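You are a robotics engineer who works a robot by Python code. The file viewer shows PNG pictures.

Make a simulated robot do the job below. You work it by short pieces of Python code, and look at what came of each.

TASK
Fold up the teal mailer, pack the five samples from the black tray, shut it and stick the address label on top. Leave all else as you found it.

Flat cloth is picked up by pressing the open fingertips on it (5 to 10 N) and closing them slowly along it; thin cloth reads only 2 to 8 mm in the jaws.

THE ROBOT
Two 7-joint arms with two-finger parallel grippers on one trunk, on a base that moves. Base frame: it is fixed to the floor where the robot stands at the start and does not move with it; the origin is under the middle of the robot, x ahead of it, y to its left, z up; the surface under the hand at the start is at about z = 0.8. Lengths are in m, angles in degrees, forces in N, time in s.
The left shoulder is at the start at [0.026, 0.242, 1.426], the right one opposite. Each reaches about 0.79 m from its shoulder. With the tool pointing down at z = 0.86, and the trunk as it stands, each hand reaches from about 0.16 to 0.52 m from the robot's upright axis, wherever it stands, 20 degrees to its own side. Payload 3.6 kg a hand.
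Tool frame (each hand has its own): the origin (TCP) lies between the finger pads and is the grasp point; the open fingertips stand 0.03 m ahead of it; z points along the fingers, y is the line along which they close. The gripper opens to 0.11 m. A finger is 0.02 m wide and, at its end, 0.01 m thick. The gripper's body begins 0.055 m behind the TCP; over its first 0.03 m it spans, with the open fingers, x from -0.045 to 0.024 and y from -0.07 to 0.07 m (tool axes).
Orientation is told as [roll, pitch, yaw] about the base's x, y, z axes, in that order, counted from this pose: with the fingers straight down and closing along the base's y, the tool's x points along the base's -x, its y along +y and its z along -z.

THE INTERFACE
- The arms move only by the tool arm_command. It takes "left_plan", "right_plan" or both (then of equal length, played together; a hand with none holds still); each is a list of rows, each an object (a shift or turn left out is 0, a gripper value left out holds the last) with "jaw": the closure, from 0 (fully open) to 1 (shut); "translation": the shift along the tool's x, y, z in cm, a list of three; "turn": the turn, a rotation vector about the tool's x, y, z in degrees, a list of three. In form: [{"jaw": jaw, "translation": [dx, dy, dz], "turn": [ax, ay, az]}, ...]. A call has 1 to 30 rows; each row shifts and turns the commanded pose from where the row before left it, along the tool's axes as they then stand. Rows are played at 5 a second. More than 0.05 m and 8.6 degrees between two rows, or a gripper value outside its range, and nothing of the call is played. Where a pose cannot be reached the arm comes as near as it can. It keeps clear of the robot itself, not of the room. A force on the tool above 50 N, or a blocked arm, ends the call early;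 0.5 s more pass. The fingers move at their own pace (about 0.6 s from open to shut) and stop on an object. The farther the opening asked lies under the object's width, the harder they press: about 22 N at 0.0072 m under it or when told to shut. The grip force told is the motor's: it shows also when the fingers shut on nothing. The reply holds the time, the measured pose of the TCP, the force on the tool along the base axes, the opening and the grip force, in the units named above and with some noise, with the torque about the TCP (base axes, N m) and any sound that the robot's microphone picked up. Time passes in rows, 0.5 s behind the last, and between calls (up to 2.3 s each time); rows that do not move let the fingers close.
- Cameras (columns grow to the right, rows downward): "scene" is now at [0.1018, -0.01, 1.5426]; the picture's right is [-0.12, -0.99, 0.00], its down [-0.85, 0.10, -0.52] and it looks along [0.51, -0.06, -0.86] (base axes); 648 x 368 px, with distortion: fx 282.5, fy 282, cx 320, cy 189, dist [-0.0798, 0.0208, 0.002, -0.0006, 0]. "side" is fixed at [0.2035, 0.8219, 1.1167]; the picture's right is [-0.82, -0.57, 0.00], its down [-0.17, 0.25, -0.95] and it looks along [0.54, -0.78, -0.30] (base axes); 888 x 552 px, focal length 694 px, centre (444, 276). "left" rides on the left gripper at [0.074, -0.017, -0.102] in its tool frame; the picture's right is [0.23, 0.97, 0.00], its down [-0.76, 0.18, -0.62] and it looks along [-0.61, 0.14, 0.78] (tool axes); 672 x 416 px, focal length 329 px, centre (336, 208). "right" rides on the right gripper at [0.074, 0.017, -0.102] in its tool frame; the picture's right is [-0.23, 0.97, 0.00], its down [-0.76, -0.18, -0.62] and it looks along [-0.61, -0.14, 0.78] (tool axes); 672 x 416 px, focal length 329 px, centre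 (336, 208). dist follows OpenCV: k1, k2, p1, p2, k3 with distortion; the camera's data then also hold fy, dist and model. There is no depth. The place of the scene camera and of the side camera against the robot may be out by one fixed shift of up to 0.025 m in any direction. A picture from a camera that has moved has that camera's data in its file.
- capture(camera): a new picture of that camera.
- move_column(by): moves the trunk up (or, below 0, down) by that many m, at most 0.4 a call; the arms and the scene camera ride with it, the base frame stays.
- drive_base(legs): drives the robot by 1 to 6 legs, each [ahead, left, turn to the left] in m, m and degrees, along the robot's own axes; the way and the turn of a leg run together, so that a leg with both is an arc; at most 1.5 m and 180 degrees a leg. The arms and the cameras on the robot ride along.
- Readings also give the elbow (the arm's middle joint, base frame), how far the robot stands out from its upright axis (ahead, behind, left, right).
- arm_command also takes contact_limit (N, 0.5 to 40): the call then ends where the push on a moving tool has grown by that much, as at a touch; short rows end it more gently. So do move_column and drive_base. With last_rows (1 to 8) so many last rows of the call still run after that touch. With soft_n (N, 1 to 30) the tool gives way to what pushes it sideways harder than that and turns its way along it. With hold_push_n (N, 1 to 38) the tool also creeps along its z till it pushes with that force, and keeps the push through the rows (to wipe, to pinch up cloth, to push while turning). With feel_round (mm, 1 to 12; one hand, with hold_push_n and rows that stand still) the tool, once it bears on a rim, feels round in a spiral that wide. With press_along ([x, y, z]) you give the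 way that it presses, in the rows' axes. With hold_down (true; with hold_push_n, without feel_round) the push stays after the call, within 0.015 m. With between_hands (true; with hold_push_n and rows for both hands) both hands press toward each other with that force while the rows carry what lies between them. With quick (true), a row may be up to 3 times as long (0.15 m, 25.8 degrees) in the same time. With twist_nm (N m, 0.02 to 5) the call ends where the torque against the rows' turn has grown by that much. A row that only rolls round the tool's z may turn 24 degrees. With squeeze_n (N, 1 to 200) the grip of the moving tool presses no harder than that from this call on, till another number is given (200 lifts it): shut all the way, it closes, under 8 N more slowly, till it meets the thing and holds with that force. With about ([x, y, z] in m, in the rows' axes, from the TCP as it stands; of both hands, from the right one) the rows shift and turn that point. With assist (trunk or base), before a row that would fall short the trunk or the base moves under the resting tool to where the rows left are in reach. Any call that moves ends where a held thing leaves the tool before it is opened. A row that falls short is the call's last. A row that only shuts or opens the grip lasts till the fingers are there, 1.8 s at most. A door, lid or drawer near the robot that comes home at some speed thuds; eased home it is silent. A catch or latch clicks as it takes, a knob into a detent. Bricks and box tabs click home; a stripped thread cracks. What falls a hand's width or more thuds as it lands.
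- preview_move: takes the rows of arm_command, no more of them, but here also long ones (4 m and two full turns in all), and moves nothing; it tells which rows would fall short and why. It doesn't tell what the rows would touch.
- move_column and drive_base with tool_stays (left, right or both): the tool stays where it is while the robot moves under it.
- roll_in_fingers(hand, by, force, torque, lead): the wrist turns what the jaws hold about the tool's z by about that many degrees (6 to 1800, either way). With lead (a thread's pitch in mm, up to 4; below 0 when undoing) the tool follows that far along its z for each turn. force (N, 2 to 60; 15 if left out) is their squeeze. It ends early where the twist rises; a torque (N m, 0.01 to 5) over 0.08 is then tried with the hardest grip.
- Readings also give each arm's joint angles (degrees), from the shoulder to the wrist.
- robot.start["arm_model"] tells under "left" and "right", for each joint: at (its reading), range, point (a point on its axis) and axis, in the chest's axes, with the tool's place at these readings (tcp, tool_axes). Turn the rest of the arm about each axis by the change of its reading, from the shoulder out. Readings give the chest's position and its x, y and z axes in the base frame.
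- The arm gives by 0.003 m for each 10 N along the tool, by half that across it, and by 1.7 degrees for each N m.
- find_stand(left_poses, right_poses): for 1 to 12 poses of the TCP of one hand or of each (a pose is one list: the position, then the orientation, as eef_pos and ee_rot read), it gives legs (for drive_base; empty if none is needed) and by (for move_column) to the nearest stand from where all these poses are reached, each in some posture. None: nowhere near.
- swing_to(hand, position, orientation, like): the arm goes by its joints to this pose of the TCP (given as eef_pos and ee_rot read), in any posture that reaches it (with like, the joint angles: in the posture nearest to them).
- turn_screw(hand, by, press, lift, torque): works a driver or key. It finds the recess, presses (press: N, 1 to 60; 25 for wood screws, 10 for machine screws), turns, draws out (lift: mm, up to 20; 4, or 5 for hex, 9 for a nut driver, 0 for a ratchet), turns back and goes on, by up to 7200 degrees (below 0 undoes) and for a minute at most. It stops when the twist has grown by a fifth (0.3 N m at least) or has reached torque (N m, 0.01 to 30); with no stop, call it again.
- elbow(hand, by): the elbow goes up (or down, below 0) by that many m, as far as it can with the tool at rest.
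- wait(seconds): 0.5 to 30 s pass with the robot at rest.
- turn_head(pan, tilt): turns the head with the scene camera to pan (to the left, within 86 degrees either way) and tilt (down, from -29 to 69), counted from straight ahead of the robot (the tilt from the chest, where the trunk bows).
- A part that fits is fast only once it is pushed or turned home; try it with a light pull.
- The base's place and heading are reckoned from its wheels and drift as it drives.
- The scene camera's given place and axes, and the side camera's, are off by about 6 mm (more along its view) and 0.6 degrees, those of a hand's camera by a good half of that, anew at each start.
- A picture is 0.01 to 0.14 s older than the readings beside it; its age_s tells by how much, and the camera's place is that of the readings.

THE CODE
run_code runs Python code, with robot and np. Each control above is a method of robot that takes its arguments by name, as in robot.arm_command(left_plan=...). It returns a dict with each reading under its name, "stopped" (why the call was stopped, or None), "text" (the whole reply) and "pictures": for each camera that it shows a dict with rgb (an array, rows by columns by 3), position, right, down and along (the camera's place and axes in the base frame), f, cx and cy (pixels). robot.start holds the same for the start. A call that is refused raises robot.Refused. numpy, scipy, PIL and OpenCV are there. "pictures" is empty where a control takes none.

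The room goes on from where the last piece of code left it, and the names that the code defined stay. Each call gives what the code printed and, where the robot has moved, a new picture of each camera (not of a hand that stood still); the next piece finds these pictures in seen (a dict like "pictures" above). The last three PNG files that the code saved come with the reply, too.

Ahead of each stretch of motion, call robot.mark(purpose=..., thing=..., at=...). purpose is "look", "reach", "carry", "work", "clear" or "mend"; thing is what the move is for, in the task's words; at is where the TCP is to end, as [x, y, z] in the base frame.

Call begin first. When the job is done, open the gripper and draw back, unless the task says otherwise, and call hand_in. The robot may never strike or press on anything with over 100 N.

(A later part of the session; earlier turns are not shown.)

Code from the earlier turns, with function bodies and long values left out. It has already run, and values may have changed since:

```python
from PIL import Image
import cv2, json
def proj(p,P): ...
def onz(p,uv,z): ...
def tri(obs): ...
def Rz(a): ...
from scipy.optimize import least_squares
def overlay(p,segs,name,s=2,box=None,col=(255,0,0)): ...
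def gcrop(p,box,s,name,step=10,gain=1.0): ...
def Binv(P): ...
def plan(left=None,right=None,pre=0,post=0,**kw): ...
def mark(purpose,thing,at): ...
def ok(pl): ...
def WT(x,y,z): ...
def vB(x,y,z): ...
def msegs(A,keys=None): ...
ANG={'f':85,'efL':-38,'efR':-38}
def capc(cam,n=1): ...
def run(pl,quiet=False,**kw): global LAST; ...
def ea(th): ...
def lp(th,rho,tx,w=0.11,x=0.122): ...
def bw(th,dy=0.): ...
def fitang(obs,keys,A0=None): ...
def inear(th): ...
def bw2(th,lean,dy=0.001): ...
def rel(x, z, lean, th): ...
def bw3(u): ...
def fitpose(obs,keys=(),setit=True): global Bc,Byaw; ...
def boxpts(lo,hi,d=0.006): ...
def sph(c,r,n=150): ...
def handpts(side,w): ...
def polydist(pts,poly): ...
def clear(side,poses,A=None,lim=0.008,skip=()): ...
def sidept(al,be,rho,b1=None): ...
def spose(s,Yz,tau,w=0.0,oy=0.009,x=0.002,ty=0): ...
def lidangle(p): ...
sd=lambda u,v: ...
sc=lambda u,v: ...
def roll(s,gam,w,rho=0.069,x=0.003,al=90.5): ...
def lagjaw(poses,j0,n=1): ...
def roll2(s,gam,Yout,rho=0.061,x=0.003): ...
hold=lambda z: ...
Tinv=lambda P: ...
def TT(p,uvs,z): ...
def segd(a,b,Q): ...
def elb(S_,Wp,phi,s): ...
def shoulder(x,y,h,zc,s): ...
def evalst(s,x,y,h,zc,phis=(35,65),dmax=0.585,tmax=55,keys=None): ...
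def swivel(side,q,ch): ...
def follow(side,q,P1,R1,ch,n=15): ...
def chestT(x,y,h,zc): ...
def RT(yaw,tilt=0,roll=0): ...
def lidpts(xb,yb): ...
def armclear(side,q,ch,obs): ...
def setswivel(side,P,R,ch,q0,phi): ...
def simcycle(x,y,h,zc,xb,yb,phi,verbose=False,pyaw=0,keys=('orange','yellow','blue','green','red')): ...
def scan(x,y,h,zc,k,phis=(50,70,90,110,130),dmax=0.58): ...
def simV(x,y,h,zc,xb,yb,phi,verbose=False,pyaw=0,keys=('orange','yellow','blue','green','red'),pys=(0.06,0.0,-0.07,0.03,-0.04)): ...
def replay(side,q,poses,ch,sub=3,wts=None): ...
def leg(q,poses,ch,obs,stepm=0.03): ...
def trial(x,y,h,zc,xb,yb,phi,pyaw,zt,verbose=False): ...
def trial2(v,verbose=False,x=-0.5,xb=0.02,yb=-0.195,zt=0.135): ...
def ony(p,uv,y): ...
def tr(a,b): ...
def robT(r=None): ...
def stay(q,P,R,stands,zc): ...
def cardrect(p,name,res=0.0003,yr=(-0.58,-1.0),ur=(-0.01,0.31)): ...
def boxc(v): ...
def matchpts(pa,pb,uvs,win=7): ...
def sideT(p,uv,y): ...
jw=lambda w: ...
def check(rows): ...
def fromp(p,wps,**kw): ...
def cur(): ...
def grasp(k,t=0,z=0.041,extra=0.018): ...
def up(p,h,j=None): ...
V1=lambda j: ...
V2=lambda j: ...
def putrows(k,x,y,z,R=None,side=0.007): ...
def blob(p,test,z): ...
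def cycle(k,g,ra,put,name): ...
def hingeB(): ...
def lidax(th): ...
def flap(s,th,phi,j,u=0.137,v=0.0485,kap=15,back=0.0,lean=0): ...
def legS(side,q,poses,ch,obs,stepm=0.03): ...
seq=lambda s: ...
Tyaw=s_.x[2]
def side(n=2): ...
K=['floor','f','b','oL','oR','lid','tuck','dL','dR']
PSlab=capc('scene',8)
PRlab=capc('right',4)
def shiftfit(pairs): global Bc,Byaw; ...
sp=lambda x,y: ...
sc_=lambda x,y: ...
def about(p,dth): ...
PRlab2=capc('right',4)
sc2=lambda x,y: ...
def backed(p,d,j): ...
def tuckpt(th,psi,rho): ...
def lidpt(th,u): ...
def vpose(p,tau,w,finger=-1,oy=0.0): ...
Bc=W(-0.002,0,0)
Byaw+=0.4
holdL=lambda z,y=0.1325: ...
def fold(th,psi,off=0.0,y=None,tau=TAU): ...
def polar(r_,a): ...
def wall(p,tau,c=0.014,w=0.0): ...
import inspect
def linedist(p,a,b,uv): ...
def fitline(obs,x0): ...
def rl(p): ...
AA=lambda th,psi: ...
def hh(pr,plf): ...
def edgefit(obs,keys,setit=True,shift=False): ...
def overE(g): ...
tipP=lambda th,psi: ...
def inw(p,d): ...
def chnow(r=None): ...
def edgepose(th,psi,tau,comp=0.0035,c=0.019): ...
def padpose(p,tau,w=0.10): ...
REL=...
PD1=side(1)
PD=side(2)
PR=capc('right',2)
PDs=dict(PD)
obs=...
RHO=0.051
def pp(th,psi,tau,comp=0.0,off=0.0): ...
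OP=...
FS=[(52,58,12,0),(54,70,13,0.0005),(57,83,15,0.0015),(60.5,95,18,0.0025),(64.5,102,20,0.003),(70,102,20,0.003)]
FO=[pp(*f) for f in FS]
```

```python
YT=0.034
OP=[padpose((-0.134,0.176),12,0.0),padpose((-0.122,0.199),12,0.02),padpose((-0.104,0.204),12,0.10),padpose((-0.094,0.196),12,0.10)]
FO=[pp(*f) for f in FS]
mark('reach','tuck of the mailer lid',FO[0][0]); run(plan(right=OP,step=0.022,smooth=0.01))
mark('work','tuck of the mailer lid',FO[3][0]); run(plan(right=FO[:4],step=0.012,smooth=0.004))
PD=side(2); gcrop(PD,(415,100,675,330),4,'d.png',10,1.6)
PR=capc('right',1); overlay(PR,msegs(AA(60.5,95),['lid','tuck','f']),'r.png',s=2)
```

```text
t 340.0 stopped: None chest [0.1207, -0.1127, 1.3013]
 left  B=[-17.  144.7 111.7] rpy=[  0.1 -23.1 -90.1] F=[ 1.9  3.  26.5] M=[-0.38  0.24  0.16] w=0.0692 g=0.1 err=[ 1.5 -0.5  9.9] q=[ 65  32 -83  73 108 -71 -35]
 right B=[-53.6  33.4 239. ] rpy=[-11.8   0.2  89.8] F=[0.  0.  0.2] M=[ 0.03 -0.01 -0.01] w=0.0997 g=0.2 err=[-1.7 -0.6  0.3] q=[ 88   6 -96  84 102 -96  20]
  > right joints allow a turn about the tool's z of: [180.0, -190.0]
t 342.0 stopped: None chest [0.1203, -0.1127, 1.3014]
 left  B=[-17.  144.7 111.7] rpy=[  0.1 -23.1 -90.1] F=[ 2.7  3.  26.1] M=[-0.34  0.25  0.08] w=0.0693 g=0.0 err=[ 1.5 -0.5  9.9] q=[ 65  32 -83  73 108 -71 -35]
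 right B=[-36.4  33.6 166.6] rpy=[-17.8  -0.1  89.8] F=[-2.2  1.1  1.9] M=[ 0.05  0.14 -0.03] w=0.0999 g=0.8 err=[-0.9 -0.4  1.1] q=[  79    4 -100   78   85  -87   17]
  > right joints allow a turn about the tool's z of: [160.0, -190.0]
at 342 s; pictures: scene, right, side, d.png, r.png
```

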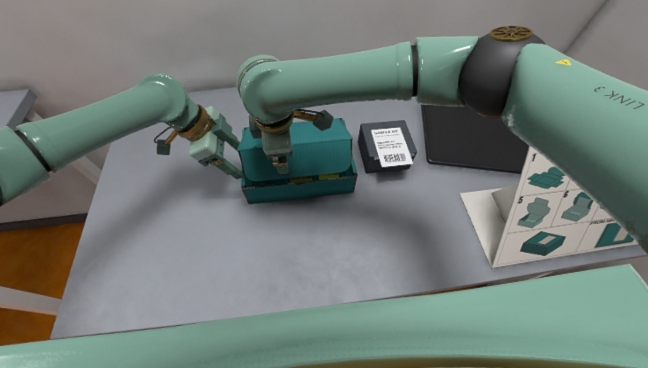

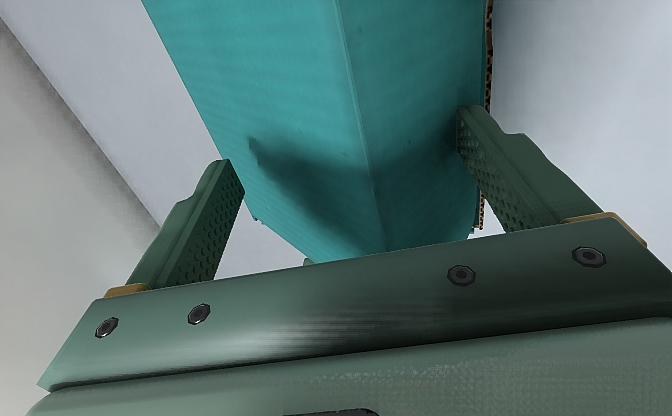

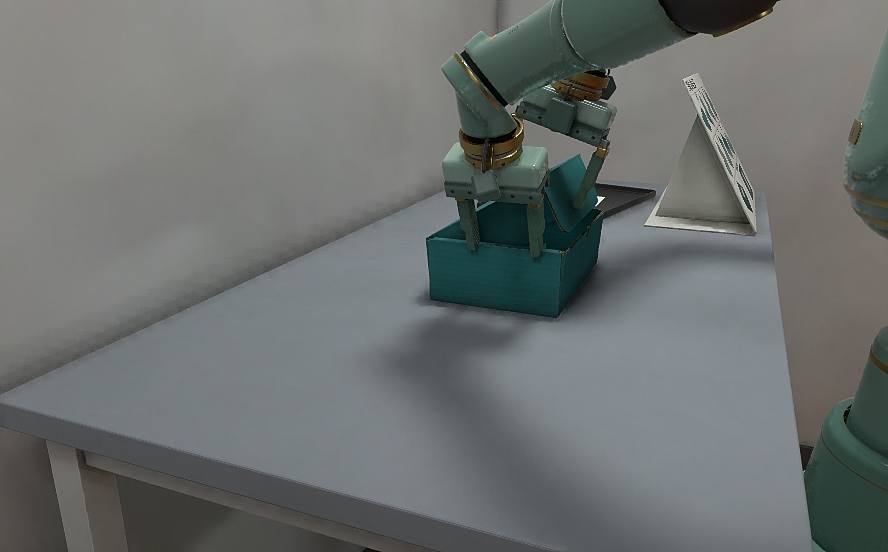

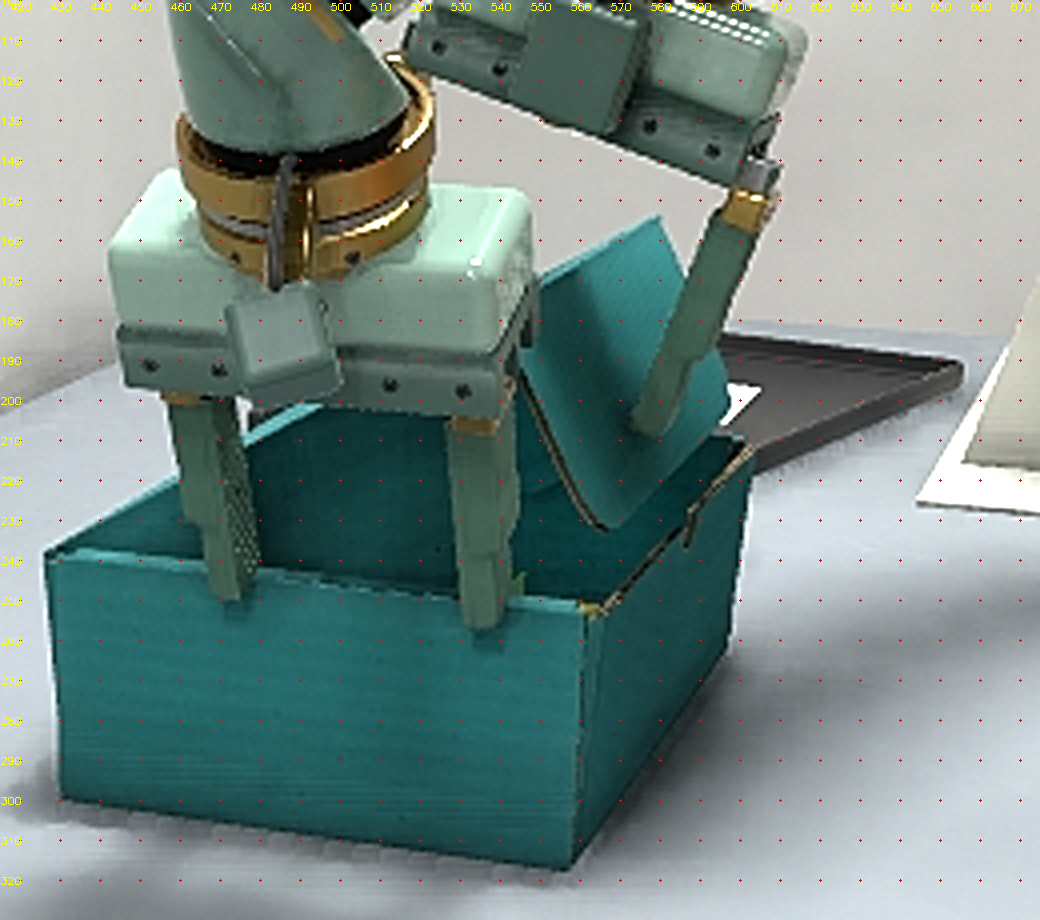

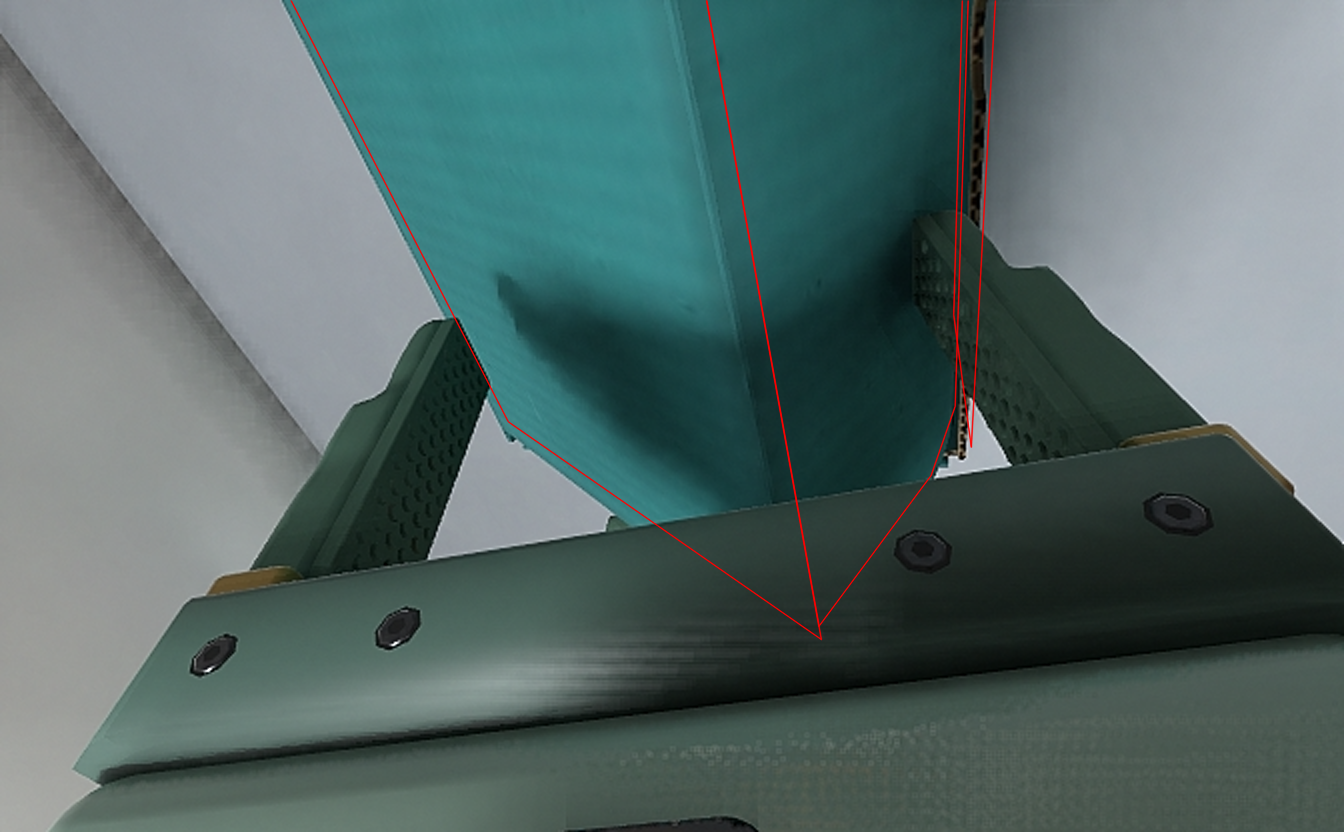

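```python
G1=[pp(63,101,19,0.003),pp(66,103.5,18,0.003),pp(70,103.5,15,0.002),padpose((-0.077,0.0905),13),padpose((-0.087,0.091),12)]
clear('right',G1,[AA(61,101),AA(64,103),AA(68,103),AA(69.5,97),AA(71,93)],lim=0.01)
mark('work','mailer lid (tuck it in)',G1[-1][0]); run(plan(right=G1,step=0.009,ang=3,smooth=0.003))
PD=side(2); gcrop(PD,(415,100,675,330),4,'d.png',10,1.6)
```

```text
0 [-22.  34. 126.] f+/tuck -1
1 [-20.  34. 116.] f+/tuck -1
2 [-21.  34. 102.] f+/tuck -1, f-/lid 5
3 [-28.  34. 102.] f+/f 6, f+/tuck -0, f-/lid 3
4 [-38.  34. 101.] f+/f 8, f+/tuck 7, f-/lid 1
t 343.8 stopped: None chest [0.1208, -0.1127, 1.3014]
 left  B=[-17.  144.6 111.6] rpy=[  0.1 -23.1 -90.3] F=[-0.2  3.1 27.8] M=[-0.33  0.17  0.07] w=0.0693 g=0.1 err=[ 1.4 -0.6  9.8] q=[ 65  32 -83  73 108 -71 -35]
 right B=[-45.1  32.8 136.2] rpy=[-12.8  -0.2  90.1] F=[3.8 1.  3. ] M=[-0.02 -0.25  0.04] w=0.1004 g=1.8 err=[-0.1 -1.2  2.5] q=[ 76   3 -99  74  87 -86  12]
  > right joints allow a turn about the tool's z of: [160.0, -180.0]
at 344 s; pictures: scene, right, side, d.png
```

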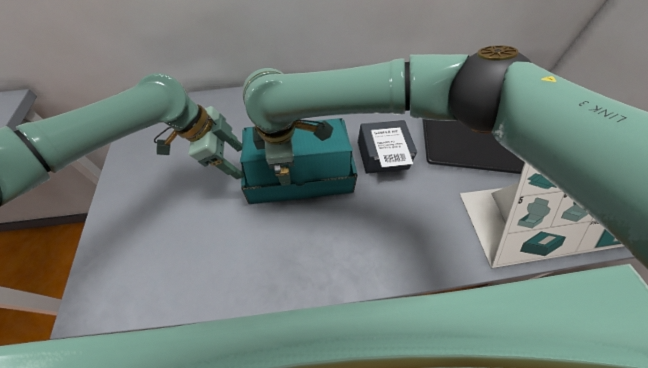

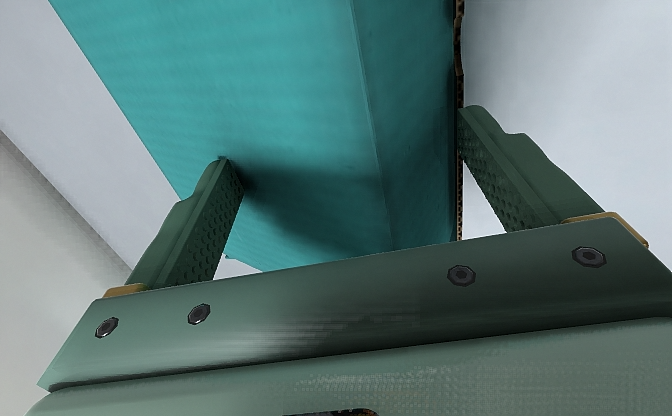

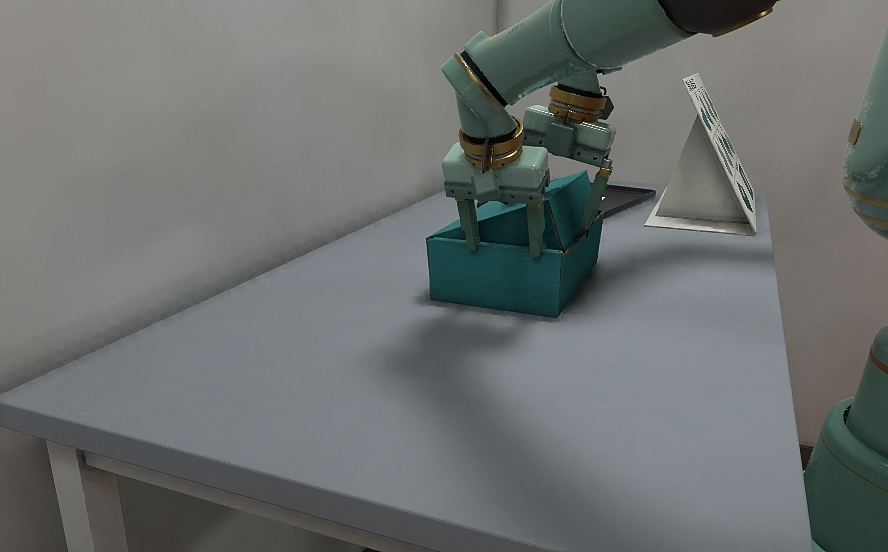

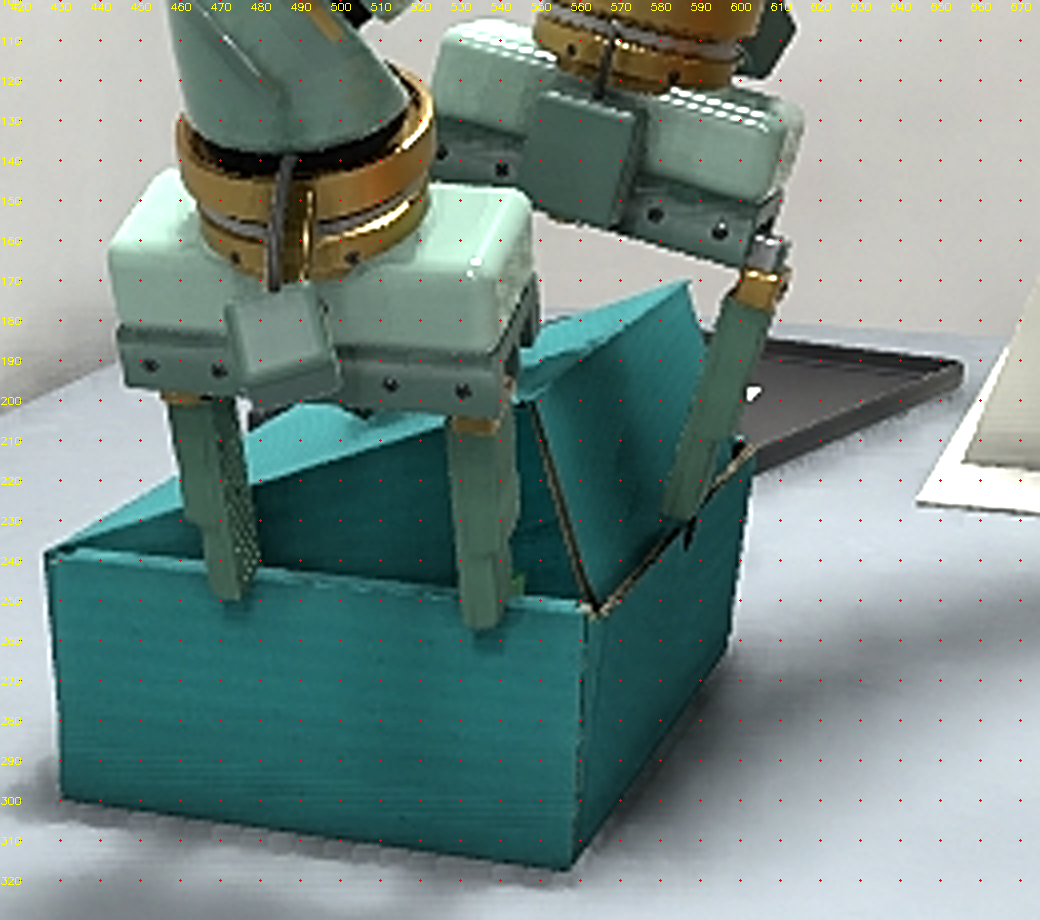

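```python
rp=lambda x,z,tau,w:vpose(np.array([x,0,z]),tau,w,finger=1)
G2=[rp(0.008,0.107,10,0.102),rp(0.005,0.099,7,0.106),rp(0.004,0.088,3,0.107),rp(0.004,0.078,2,0.107)]
clear('right',G2,[AA(74,92),AA(80,90),AA(87,87),AA(91,85)],lim=0.008); print([hh(p,holdL(0.079,0.1304)) for p in G2])
mark('work','mailer lid (press it shut)',G2[-1][0]); run(plan(right=G2,step=0.008,ang=3,smooth=0.003,post=2))
PD=side(2); gcrop(PD,(415,130,675,330),5,'d.png',10,1.6)
```

```text
0 [-42.  34.  98.] f+/f 7, f-/lid -0
1 [-48.  34.  93.] f-/lid 0
2 [-49.  34.  85.] f-/lid 0
3 [-49.  34.  76.] f-/lid -0
[np.float64(0.048), np.float64(0.047), np.float64(0.046), np.float64(0.046)]
t 345.5 stopped: None chest [0.1203, -0.1129, 1.3014]
 left  B=[-17.  144.7 111.9] rpy=[  0.2 -23.  -90.3] F=[ 1.4  3.7 27.3] M=[-0.33  0.26  0.05] w=0.0693 g=0.1 err=[ 1.5 -0.5 10.1] q=[ 65  32 -83  73 108 -71 -35]
 right B=[-52.9  33.4 110.9] rpy=[-2.1 -0.3 89.6] F=[-0.9 -0.8  4. ] M=[-0.04 -0.17 -0.02] w=0.1072 g=0.1 err=[-2.3 -0.6  1.8] q=[ 72   0 -96  62  97 -88   2]
  > right joints allow a turn about the tool's z of: [170.0, -170.0]
at 346 s; pictures: scene, right, side, d.png
```

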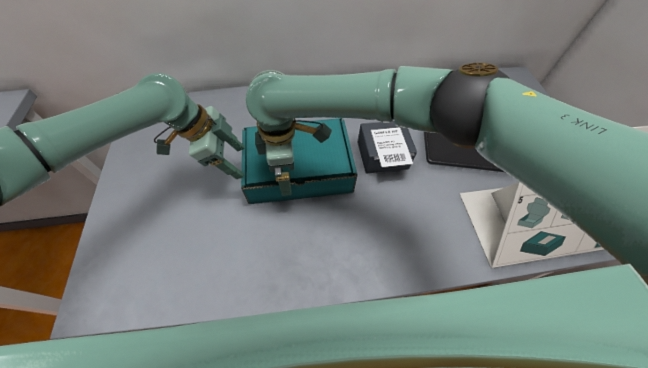

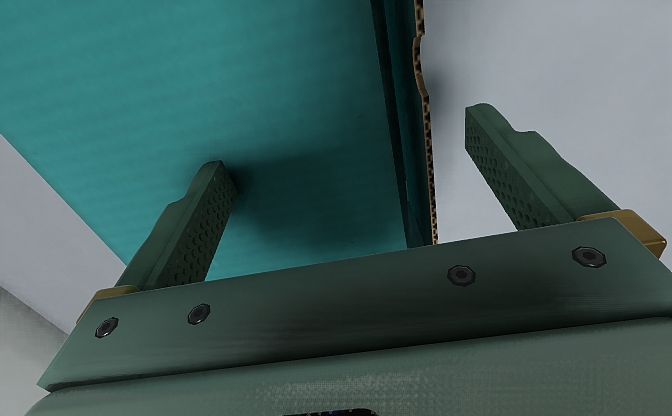

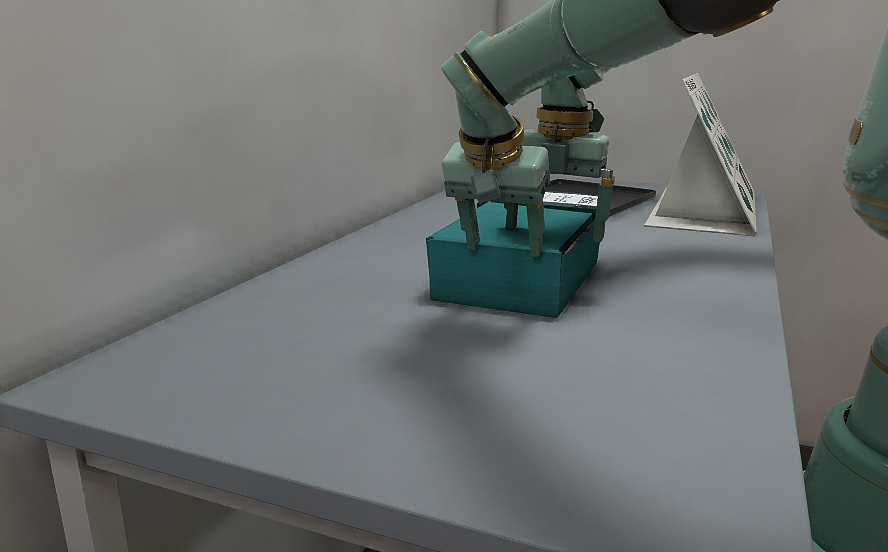

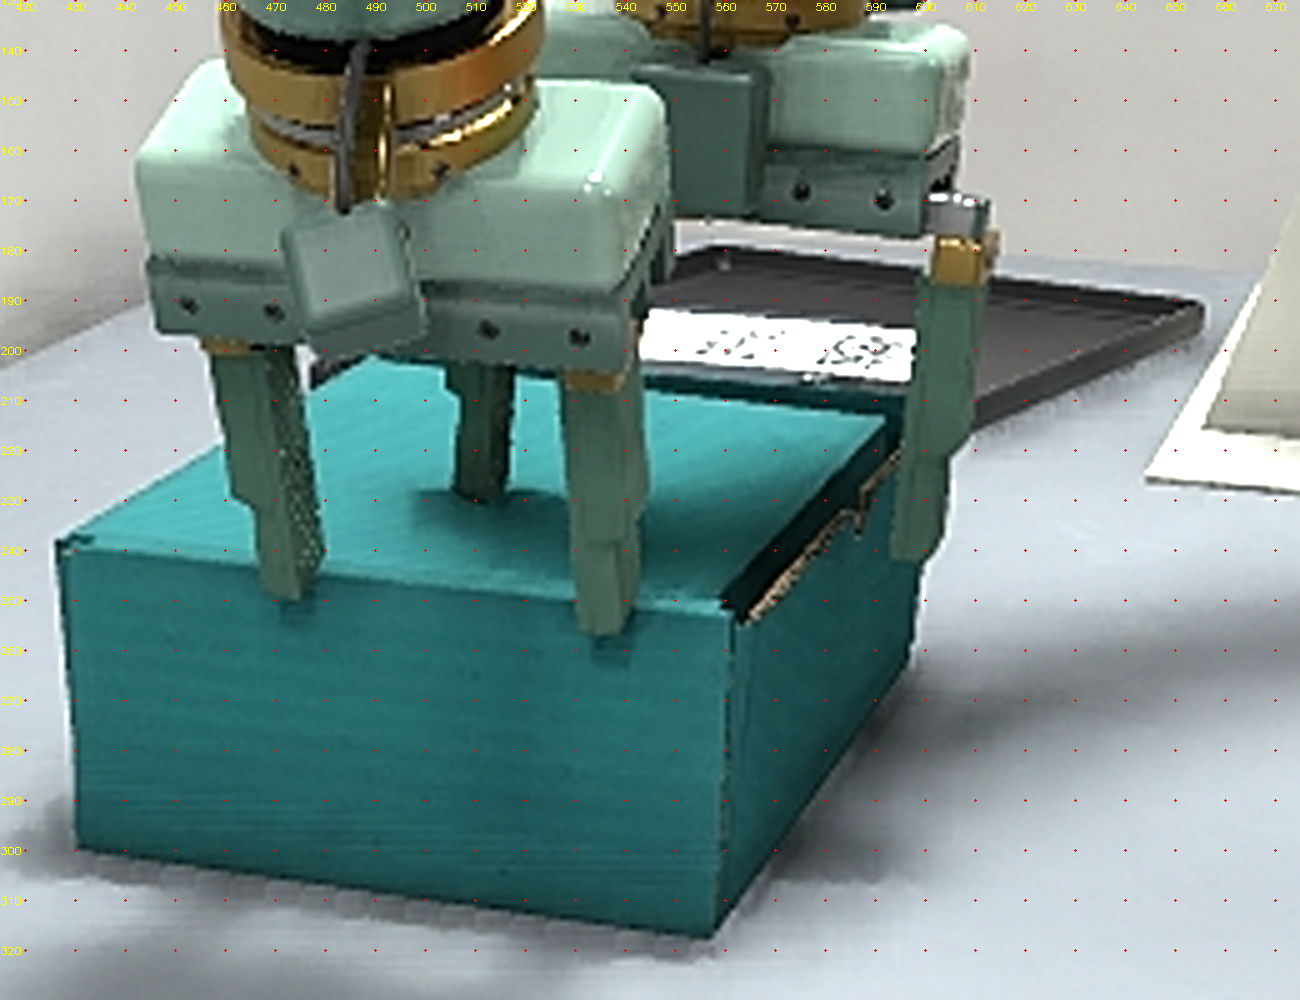

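```python
Image.fromarray(cv2.resize(PRlab['rgb'],None,fx=2,fy=2,interpolation=cv2.INTER_CUBIC)).save('a.png')
Image.fromarray(cv2.resize(PRlab2['rgb'],None,fx=2,fy=2,interpolation=cv2.INTER_CUBIC)).save('b.png')
PS=capc('scene',4); gcrop(PS,(340,105,440,190),12,'s.png',5,1.0)
print(Tinv(PRlab['position']),Tinv(PRlab2['position']),Tinv(PSlab['position']),Tinv(PS['position']))
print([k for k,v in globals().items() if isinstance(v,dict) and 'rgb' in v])
```

```text
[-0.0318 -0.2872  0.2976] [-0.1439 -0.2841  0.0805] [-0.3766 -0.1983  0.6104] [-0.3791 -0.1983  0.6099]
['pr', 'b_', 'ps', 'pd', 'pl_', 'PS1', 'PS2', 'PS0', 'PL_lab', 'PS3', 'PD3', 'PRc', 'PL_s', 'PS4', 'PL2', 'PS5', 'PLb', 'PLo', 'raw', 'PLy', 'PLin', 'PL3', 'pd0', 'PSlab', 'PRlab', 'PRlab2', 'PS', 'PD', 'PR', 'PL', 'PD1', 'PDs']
at 346 s; pictures: a.png, b.png, s.png
```

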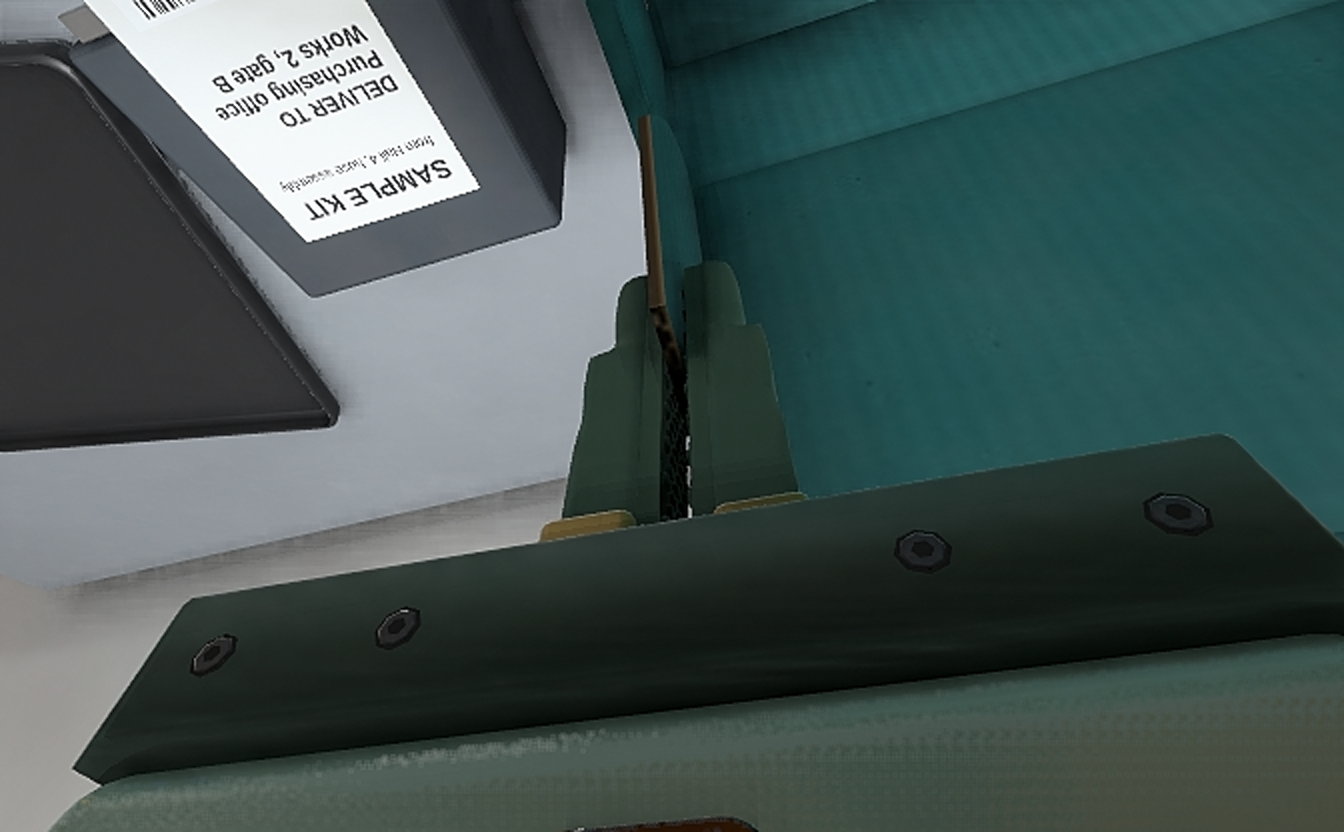

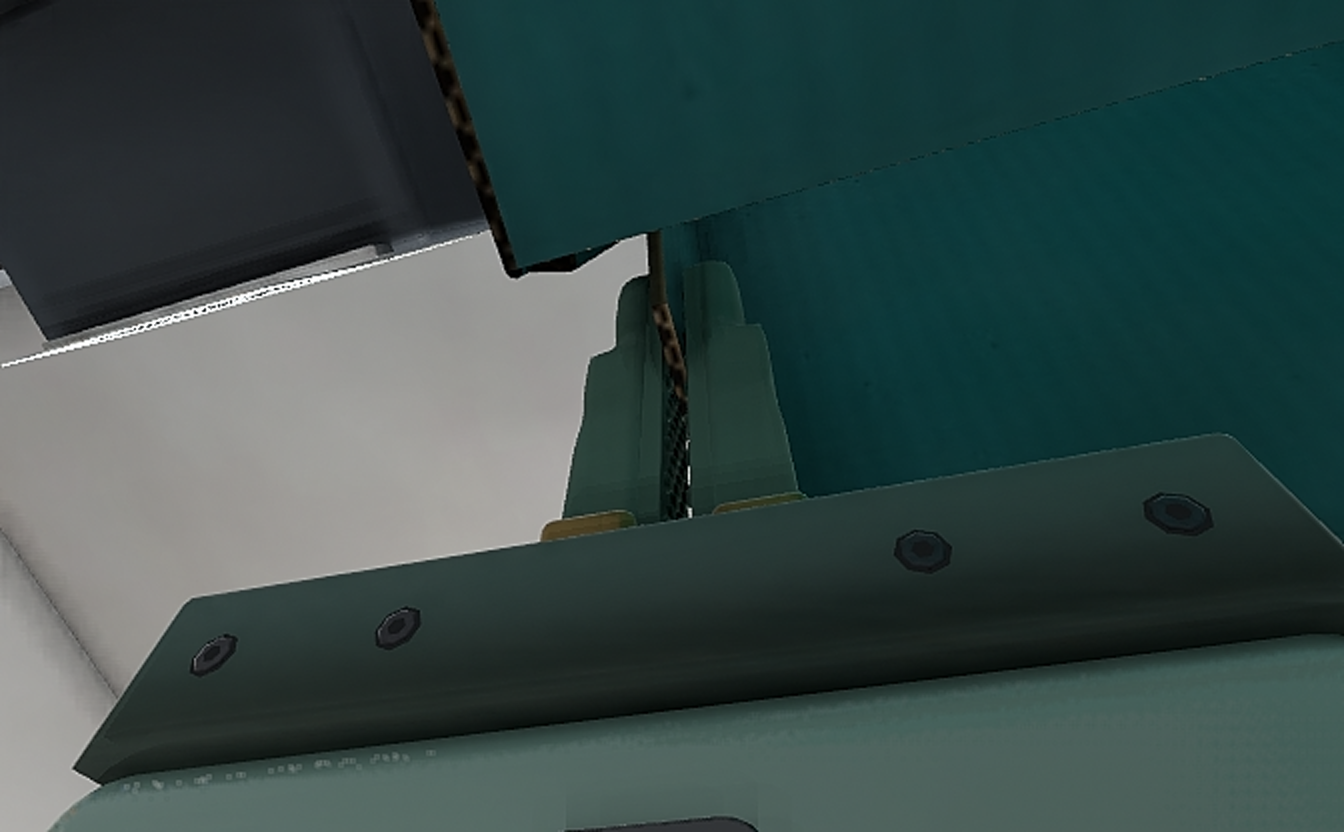

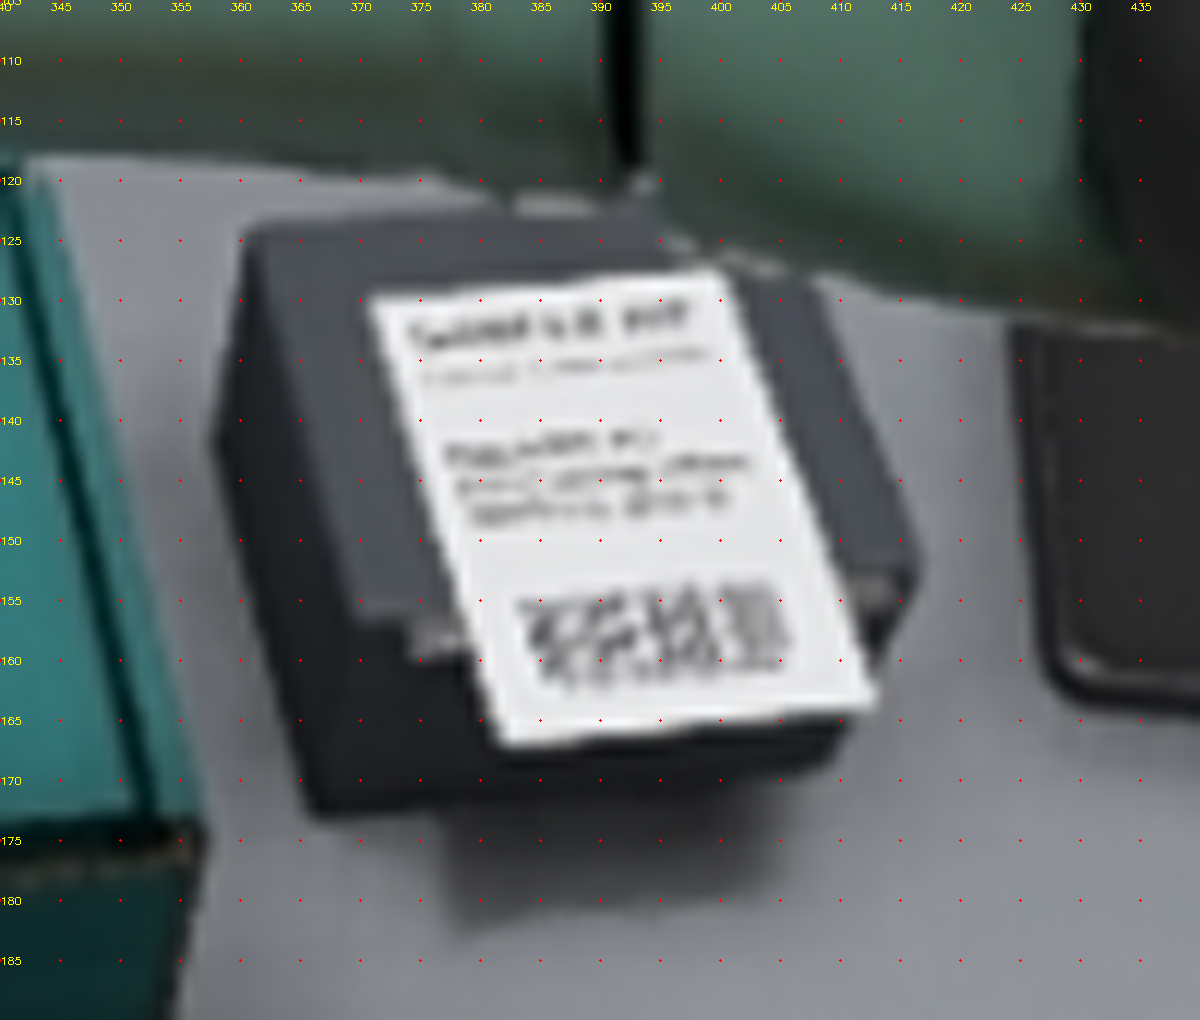

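```python
gcrop(PRlab,(20,0,260,130),6,'a.png',10,1.0)
gcrop(PRlab2,(0,100,260,195),6,'b.png',10,1.2)
gcrop(PD1,(560,180,640,220),14,'c.png',5,1.0)
for p in [PRlab,PRlab2]: print({k:np.round(v,4) for k,v in p.items() if k!='rgb'})
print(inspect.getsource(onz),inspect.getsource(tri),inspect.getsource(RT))
```

```text
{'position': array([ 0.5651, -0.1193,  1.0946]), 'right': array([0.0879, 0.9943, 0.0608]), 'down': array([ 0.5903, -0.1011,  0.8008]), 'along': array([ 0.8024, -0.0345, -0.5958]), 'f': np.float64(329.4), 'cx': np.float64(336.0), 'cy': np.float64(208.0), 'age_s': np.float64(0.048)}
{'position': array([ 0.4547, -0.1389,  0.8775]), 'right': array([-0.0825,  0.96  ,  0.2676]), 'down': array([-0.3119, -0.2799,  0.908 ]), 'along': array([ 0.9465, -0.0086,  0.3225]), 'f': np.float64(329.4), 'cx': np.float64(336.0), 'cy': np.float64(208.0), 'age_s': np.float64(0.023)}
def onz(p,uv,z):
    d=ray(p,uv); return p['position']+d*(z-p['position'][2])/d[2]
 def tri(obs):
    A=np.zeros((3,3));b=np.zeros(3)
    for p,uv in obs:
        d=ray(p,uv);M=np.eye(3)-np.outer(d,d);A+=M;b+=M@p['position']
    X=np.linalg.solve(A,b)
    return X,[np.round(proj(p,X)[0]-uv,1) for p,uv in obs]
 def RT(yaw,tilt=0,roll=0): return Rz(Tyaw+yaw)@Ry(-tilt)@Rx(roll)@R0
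at 346 s; pictures: a.png, b.png, c.png
```

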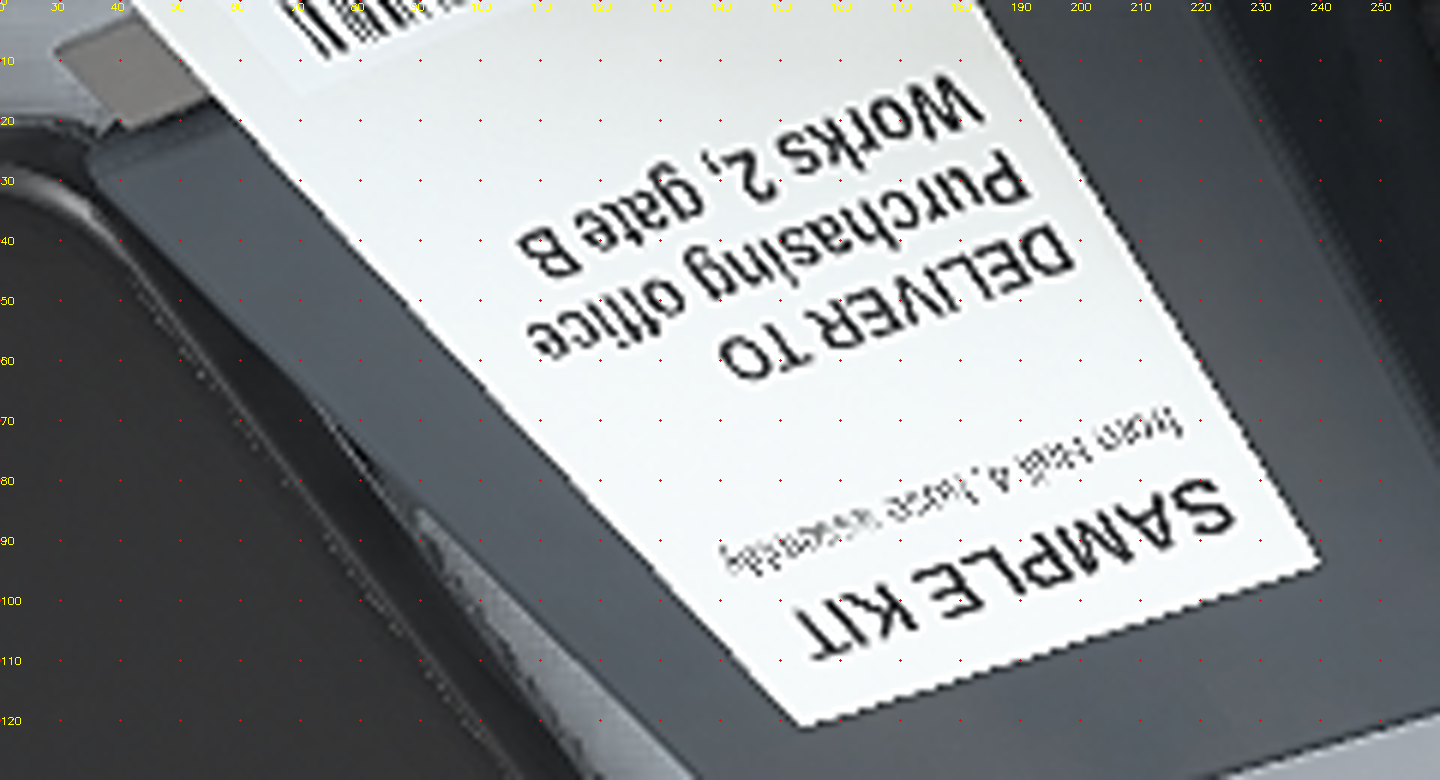

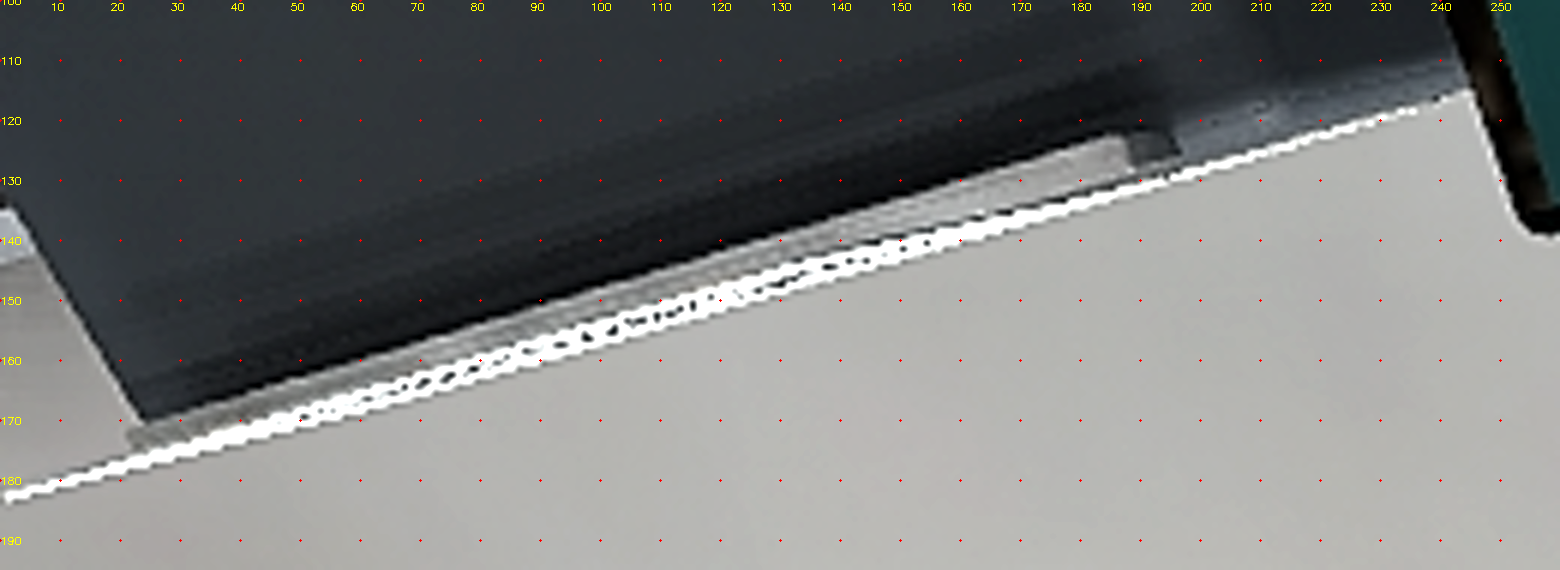

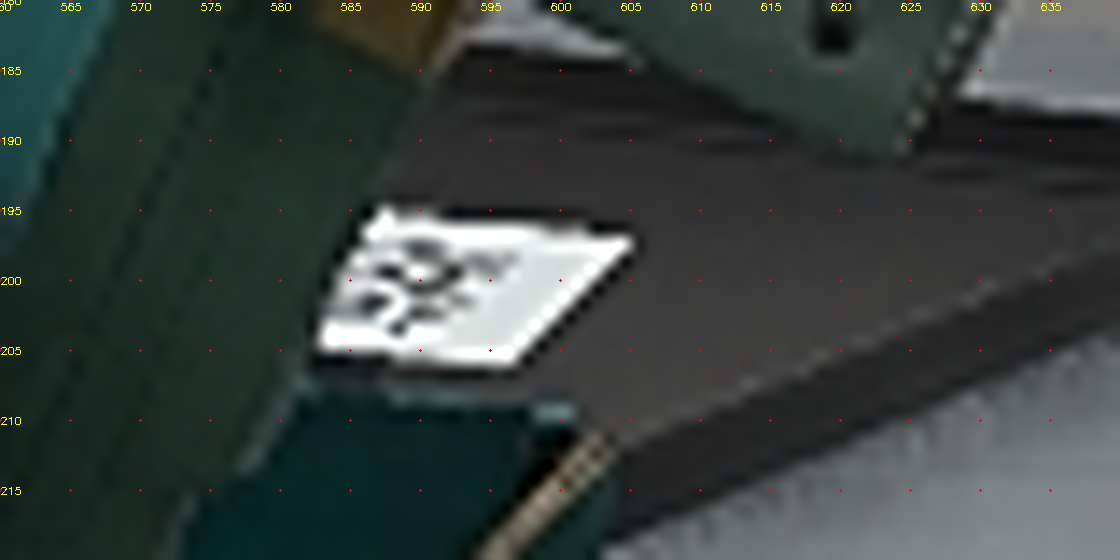

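```python
def labc(x,L=0.1143,Wd=0.0762):
    return [WT(x[0],x[1],x[2])+Rz(Tyaw+x[3])@np.array([a*L/2,b*Wd/2,0]) for a,b in [(-1,1),(-1,-1),(1,-1),(1,1)]]  # nearL, nearR, farR, farL
def fl(x,w):
    c=labc(x); o=[]
    o+=list(proj(PRlab,c[2])[0]-(153.3,120.7))+list(proj(PRlab,c[3])[0]-(240,93.8))
    o+=[linedist(PRlab,c[1],c[2],(42,0.5)),linedist(PRlab,c[0],c[3],(183.5,0.5))]
    o+=[linedist(PRlab2,c[0],c[1],(60,166.2)),linedist(PRlab2,c[0],c[1],(140,142)),linedist(PRlab2,c[2],c[3],(230,119))]
    for i,uv in enumerate([(381.4,166.7),(412.6,163.6),(399.6,126.8),(370.2,129.3)]): o+=list(w*(proj(PS,c[i])[0]-uv))
    return o
for w in [0.05,1]:
    s=least_squares(fl,[0.035,-0.4225,0.0765,0],args=(w,),x_scale=[.001,.001,.001,.3]); print(np.round(s.x,4),np.round(s.fun,1)); print([np.round(Tinv(c),4) for c in labc(s.x)])
LAB=s.x
print('plate corner',Tinv(onz(PRlab,(29,8),0.797+0.0745)),Tinv(onz(PRlab,(42,21),0.797+0.0745)),Tinv(onz(PS,(374.3,159.8),0.797+0.0745)))
print('side',[np.round(Tinv(onz(PD1,uv,0.797+LAB[2])),4) for uv in [(596.5,205.8),(605,196.5)]])
print('box centre T',Tinv(Bc),Byaw-Tyaw,robT())
```

```text
[ 0.0343 -0.4228  0.0782 -0.5528] [-0.1 -0.1  0.2  0.  -0.1  0.  -0.1  0.2  0.3 -0.   0.   0.   0.   0.   0.1  0.   0. ]
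[array([-0.0225, -0.3842,  0.0782]), array([-0.0232, -0.4603,  0.0782]), array([ 0.0911, -0.4615,  0.0782]), array([ 0.0918, -0.3853,  0.0782])]
[ 0.0345 -0.4227  0.0782 -0.5062] [ 0.2  0.1  0.5  0.2 -0.1  0.1 -0.   0.3  0.3 -0.1  0.   0.4  0.3  0.6  1.   0.8  0.7]
[array([-0.0223, -0.3841,  0.0782]), array([-0.023 , -0.4603,  0.0782]), array([ 0.0913, -0.4613,  0.0782]), array([ 0.092 , -0.3852,  0.0782])]
plate corner [ 0.002  -0.4742  0.0745] [ 0.0098 -0.4741  0.0745] [ 0.0018 -0.3736  0.0745]
side [array([-0.0241, -0.3748,  0.0782]), array([-0.0235, -0.4539,  0.0782])]
box centre T [ 0.0423 -0.195   0.    ] 0.484310207071049 [-0.4867 -0.1941 -0.1491]
at 346 s; pictures: none, as the robot has not moved
```

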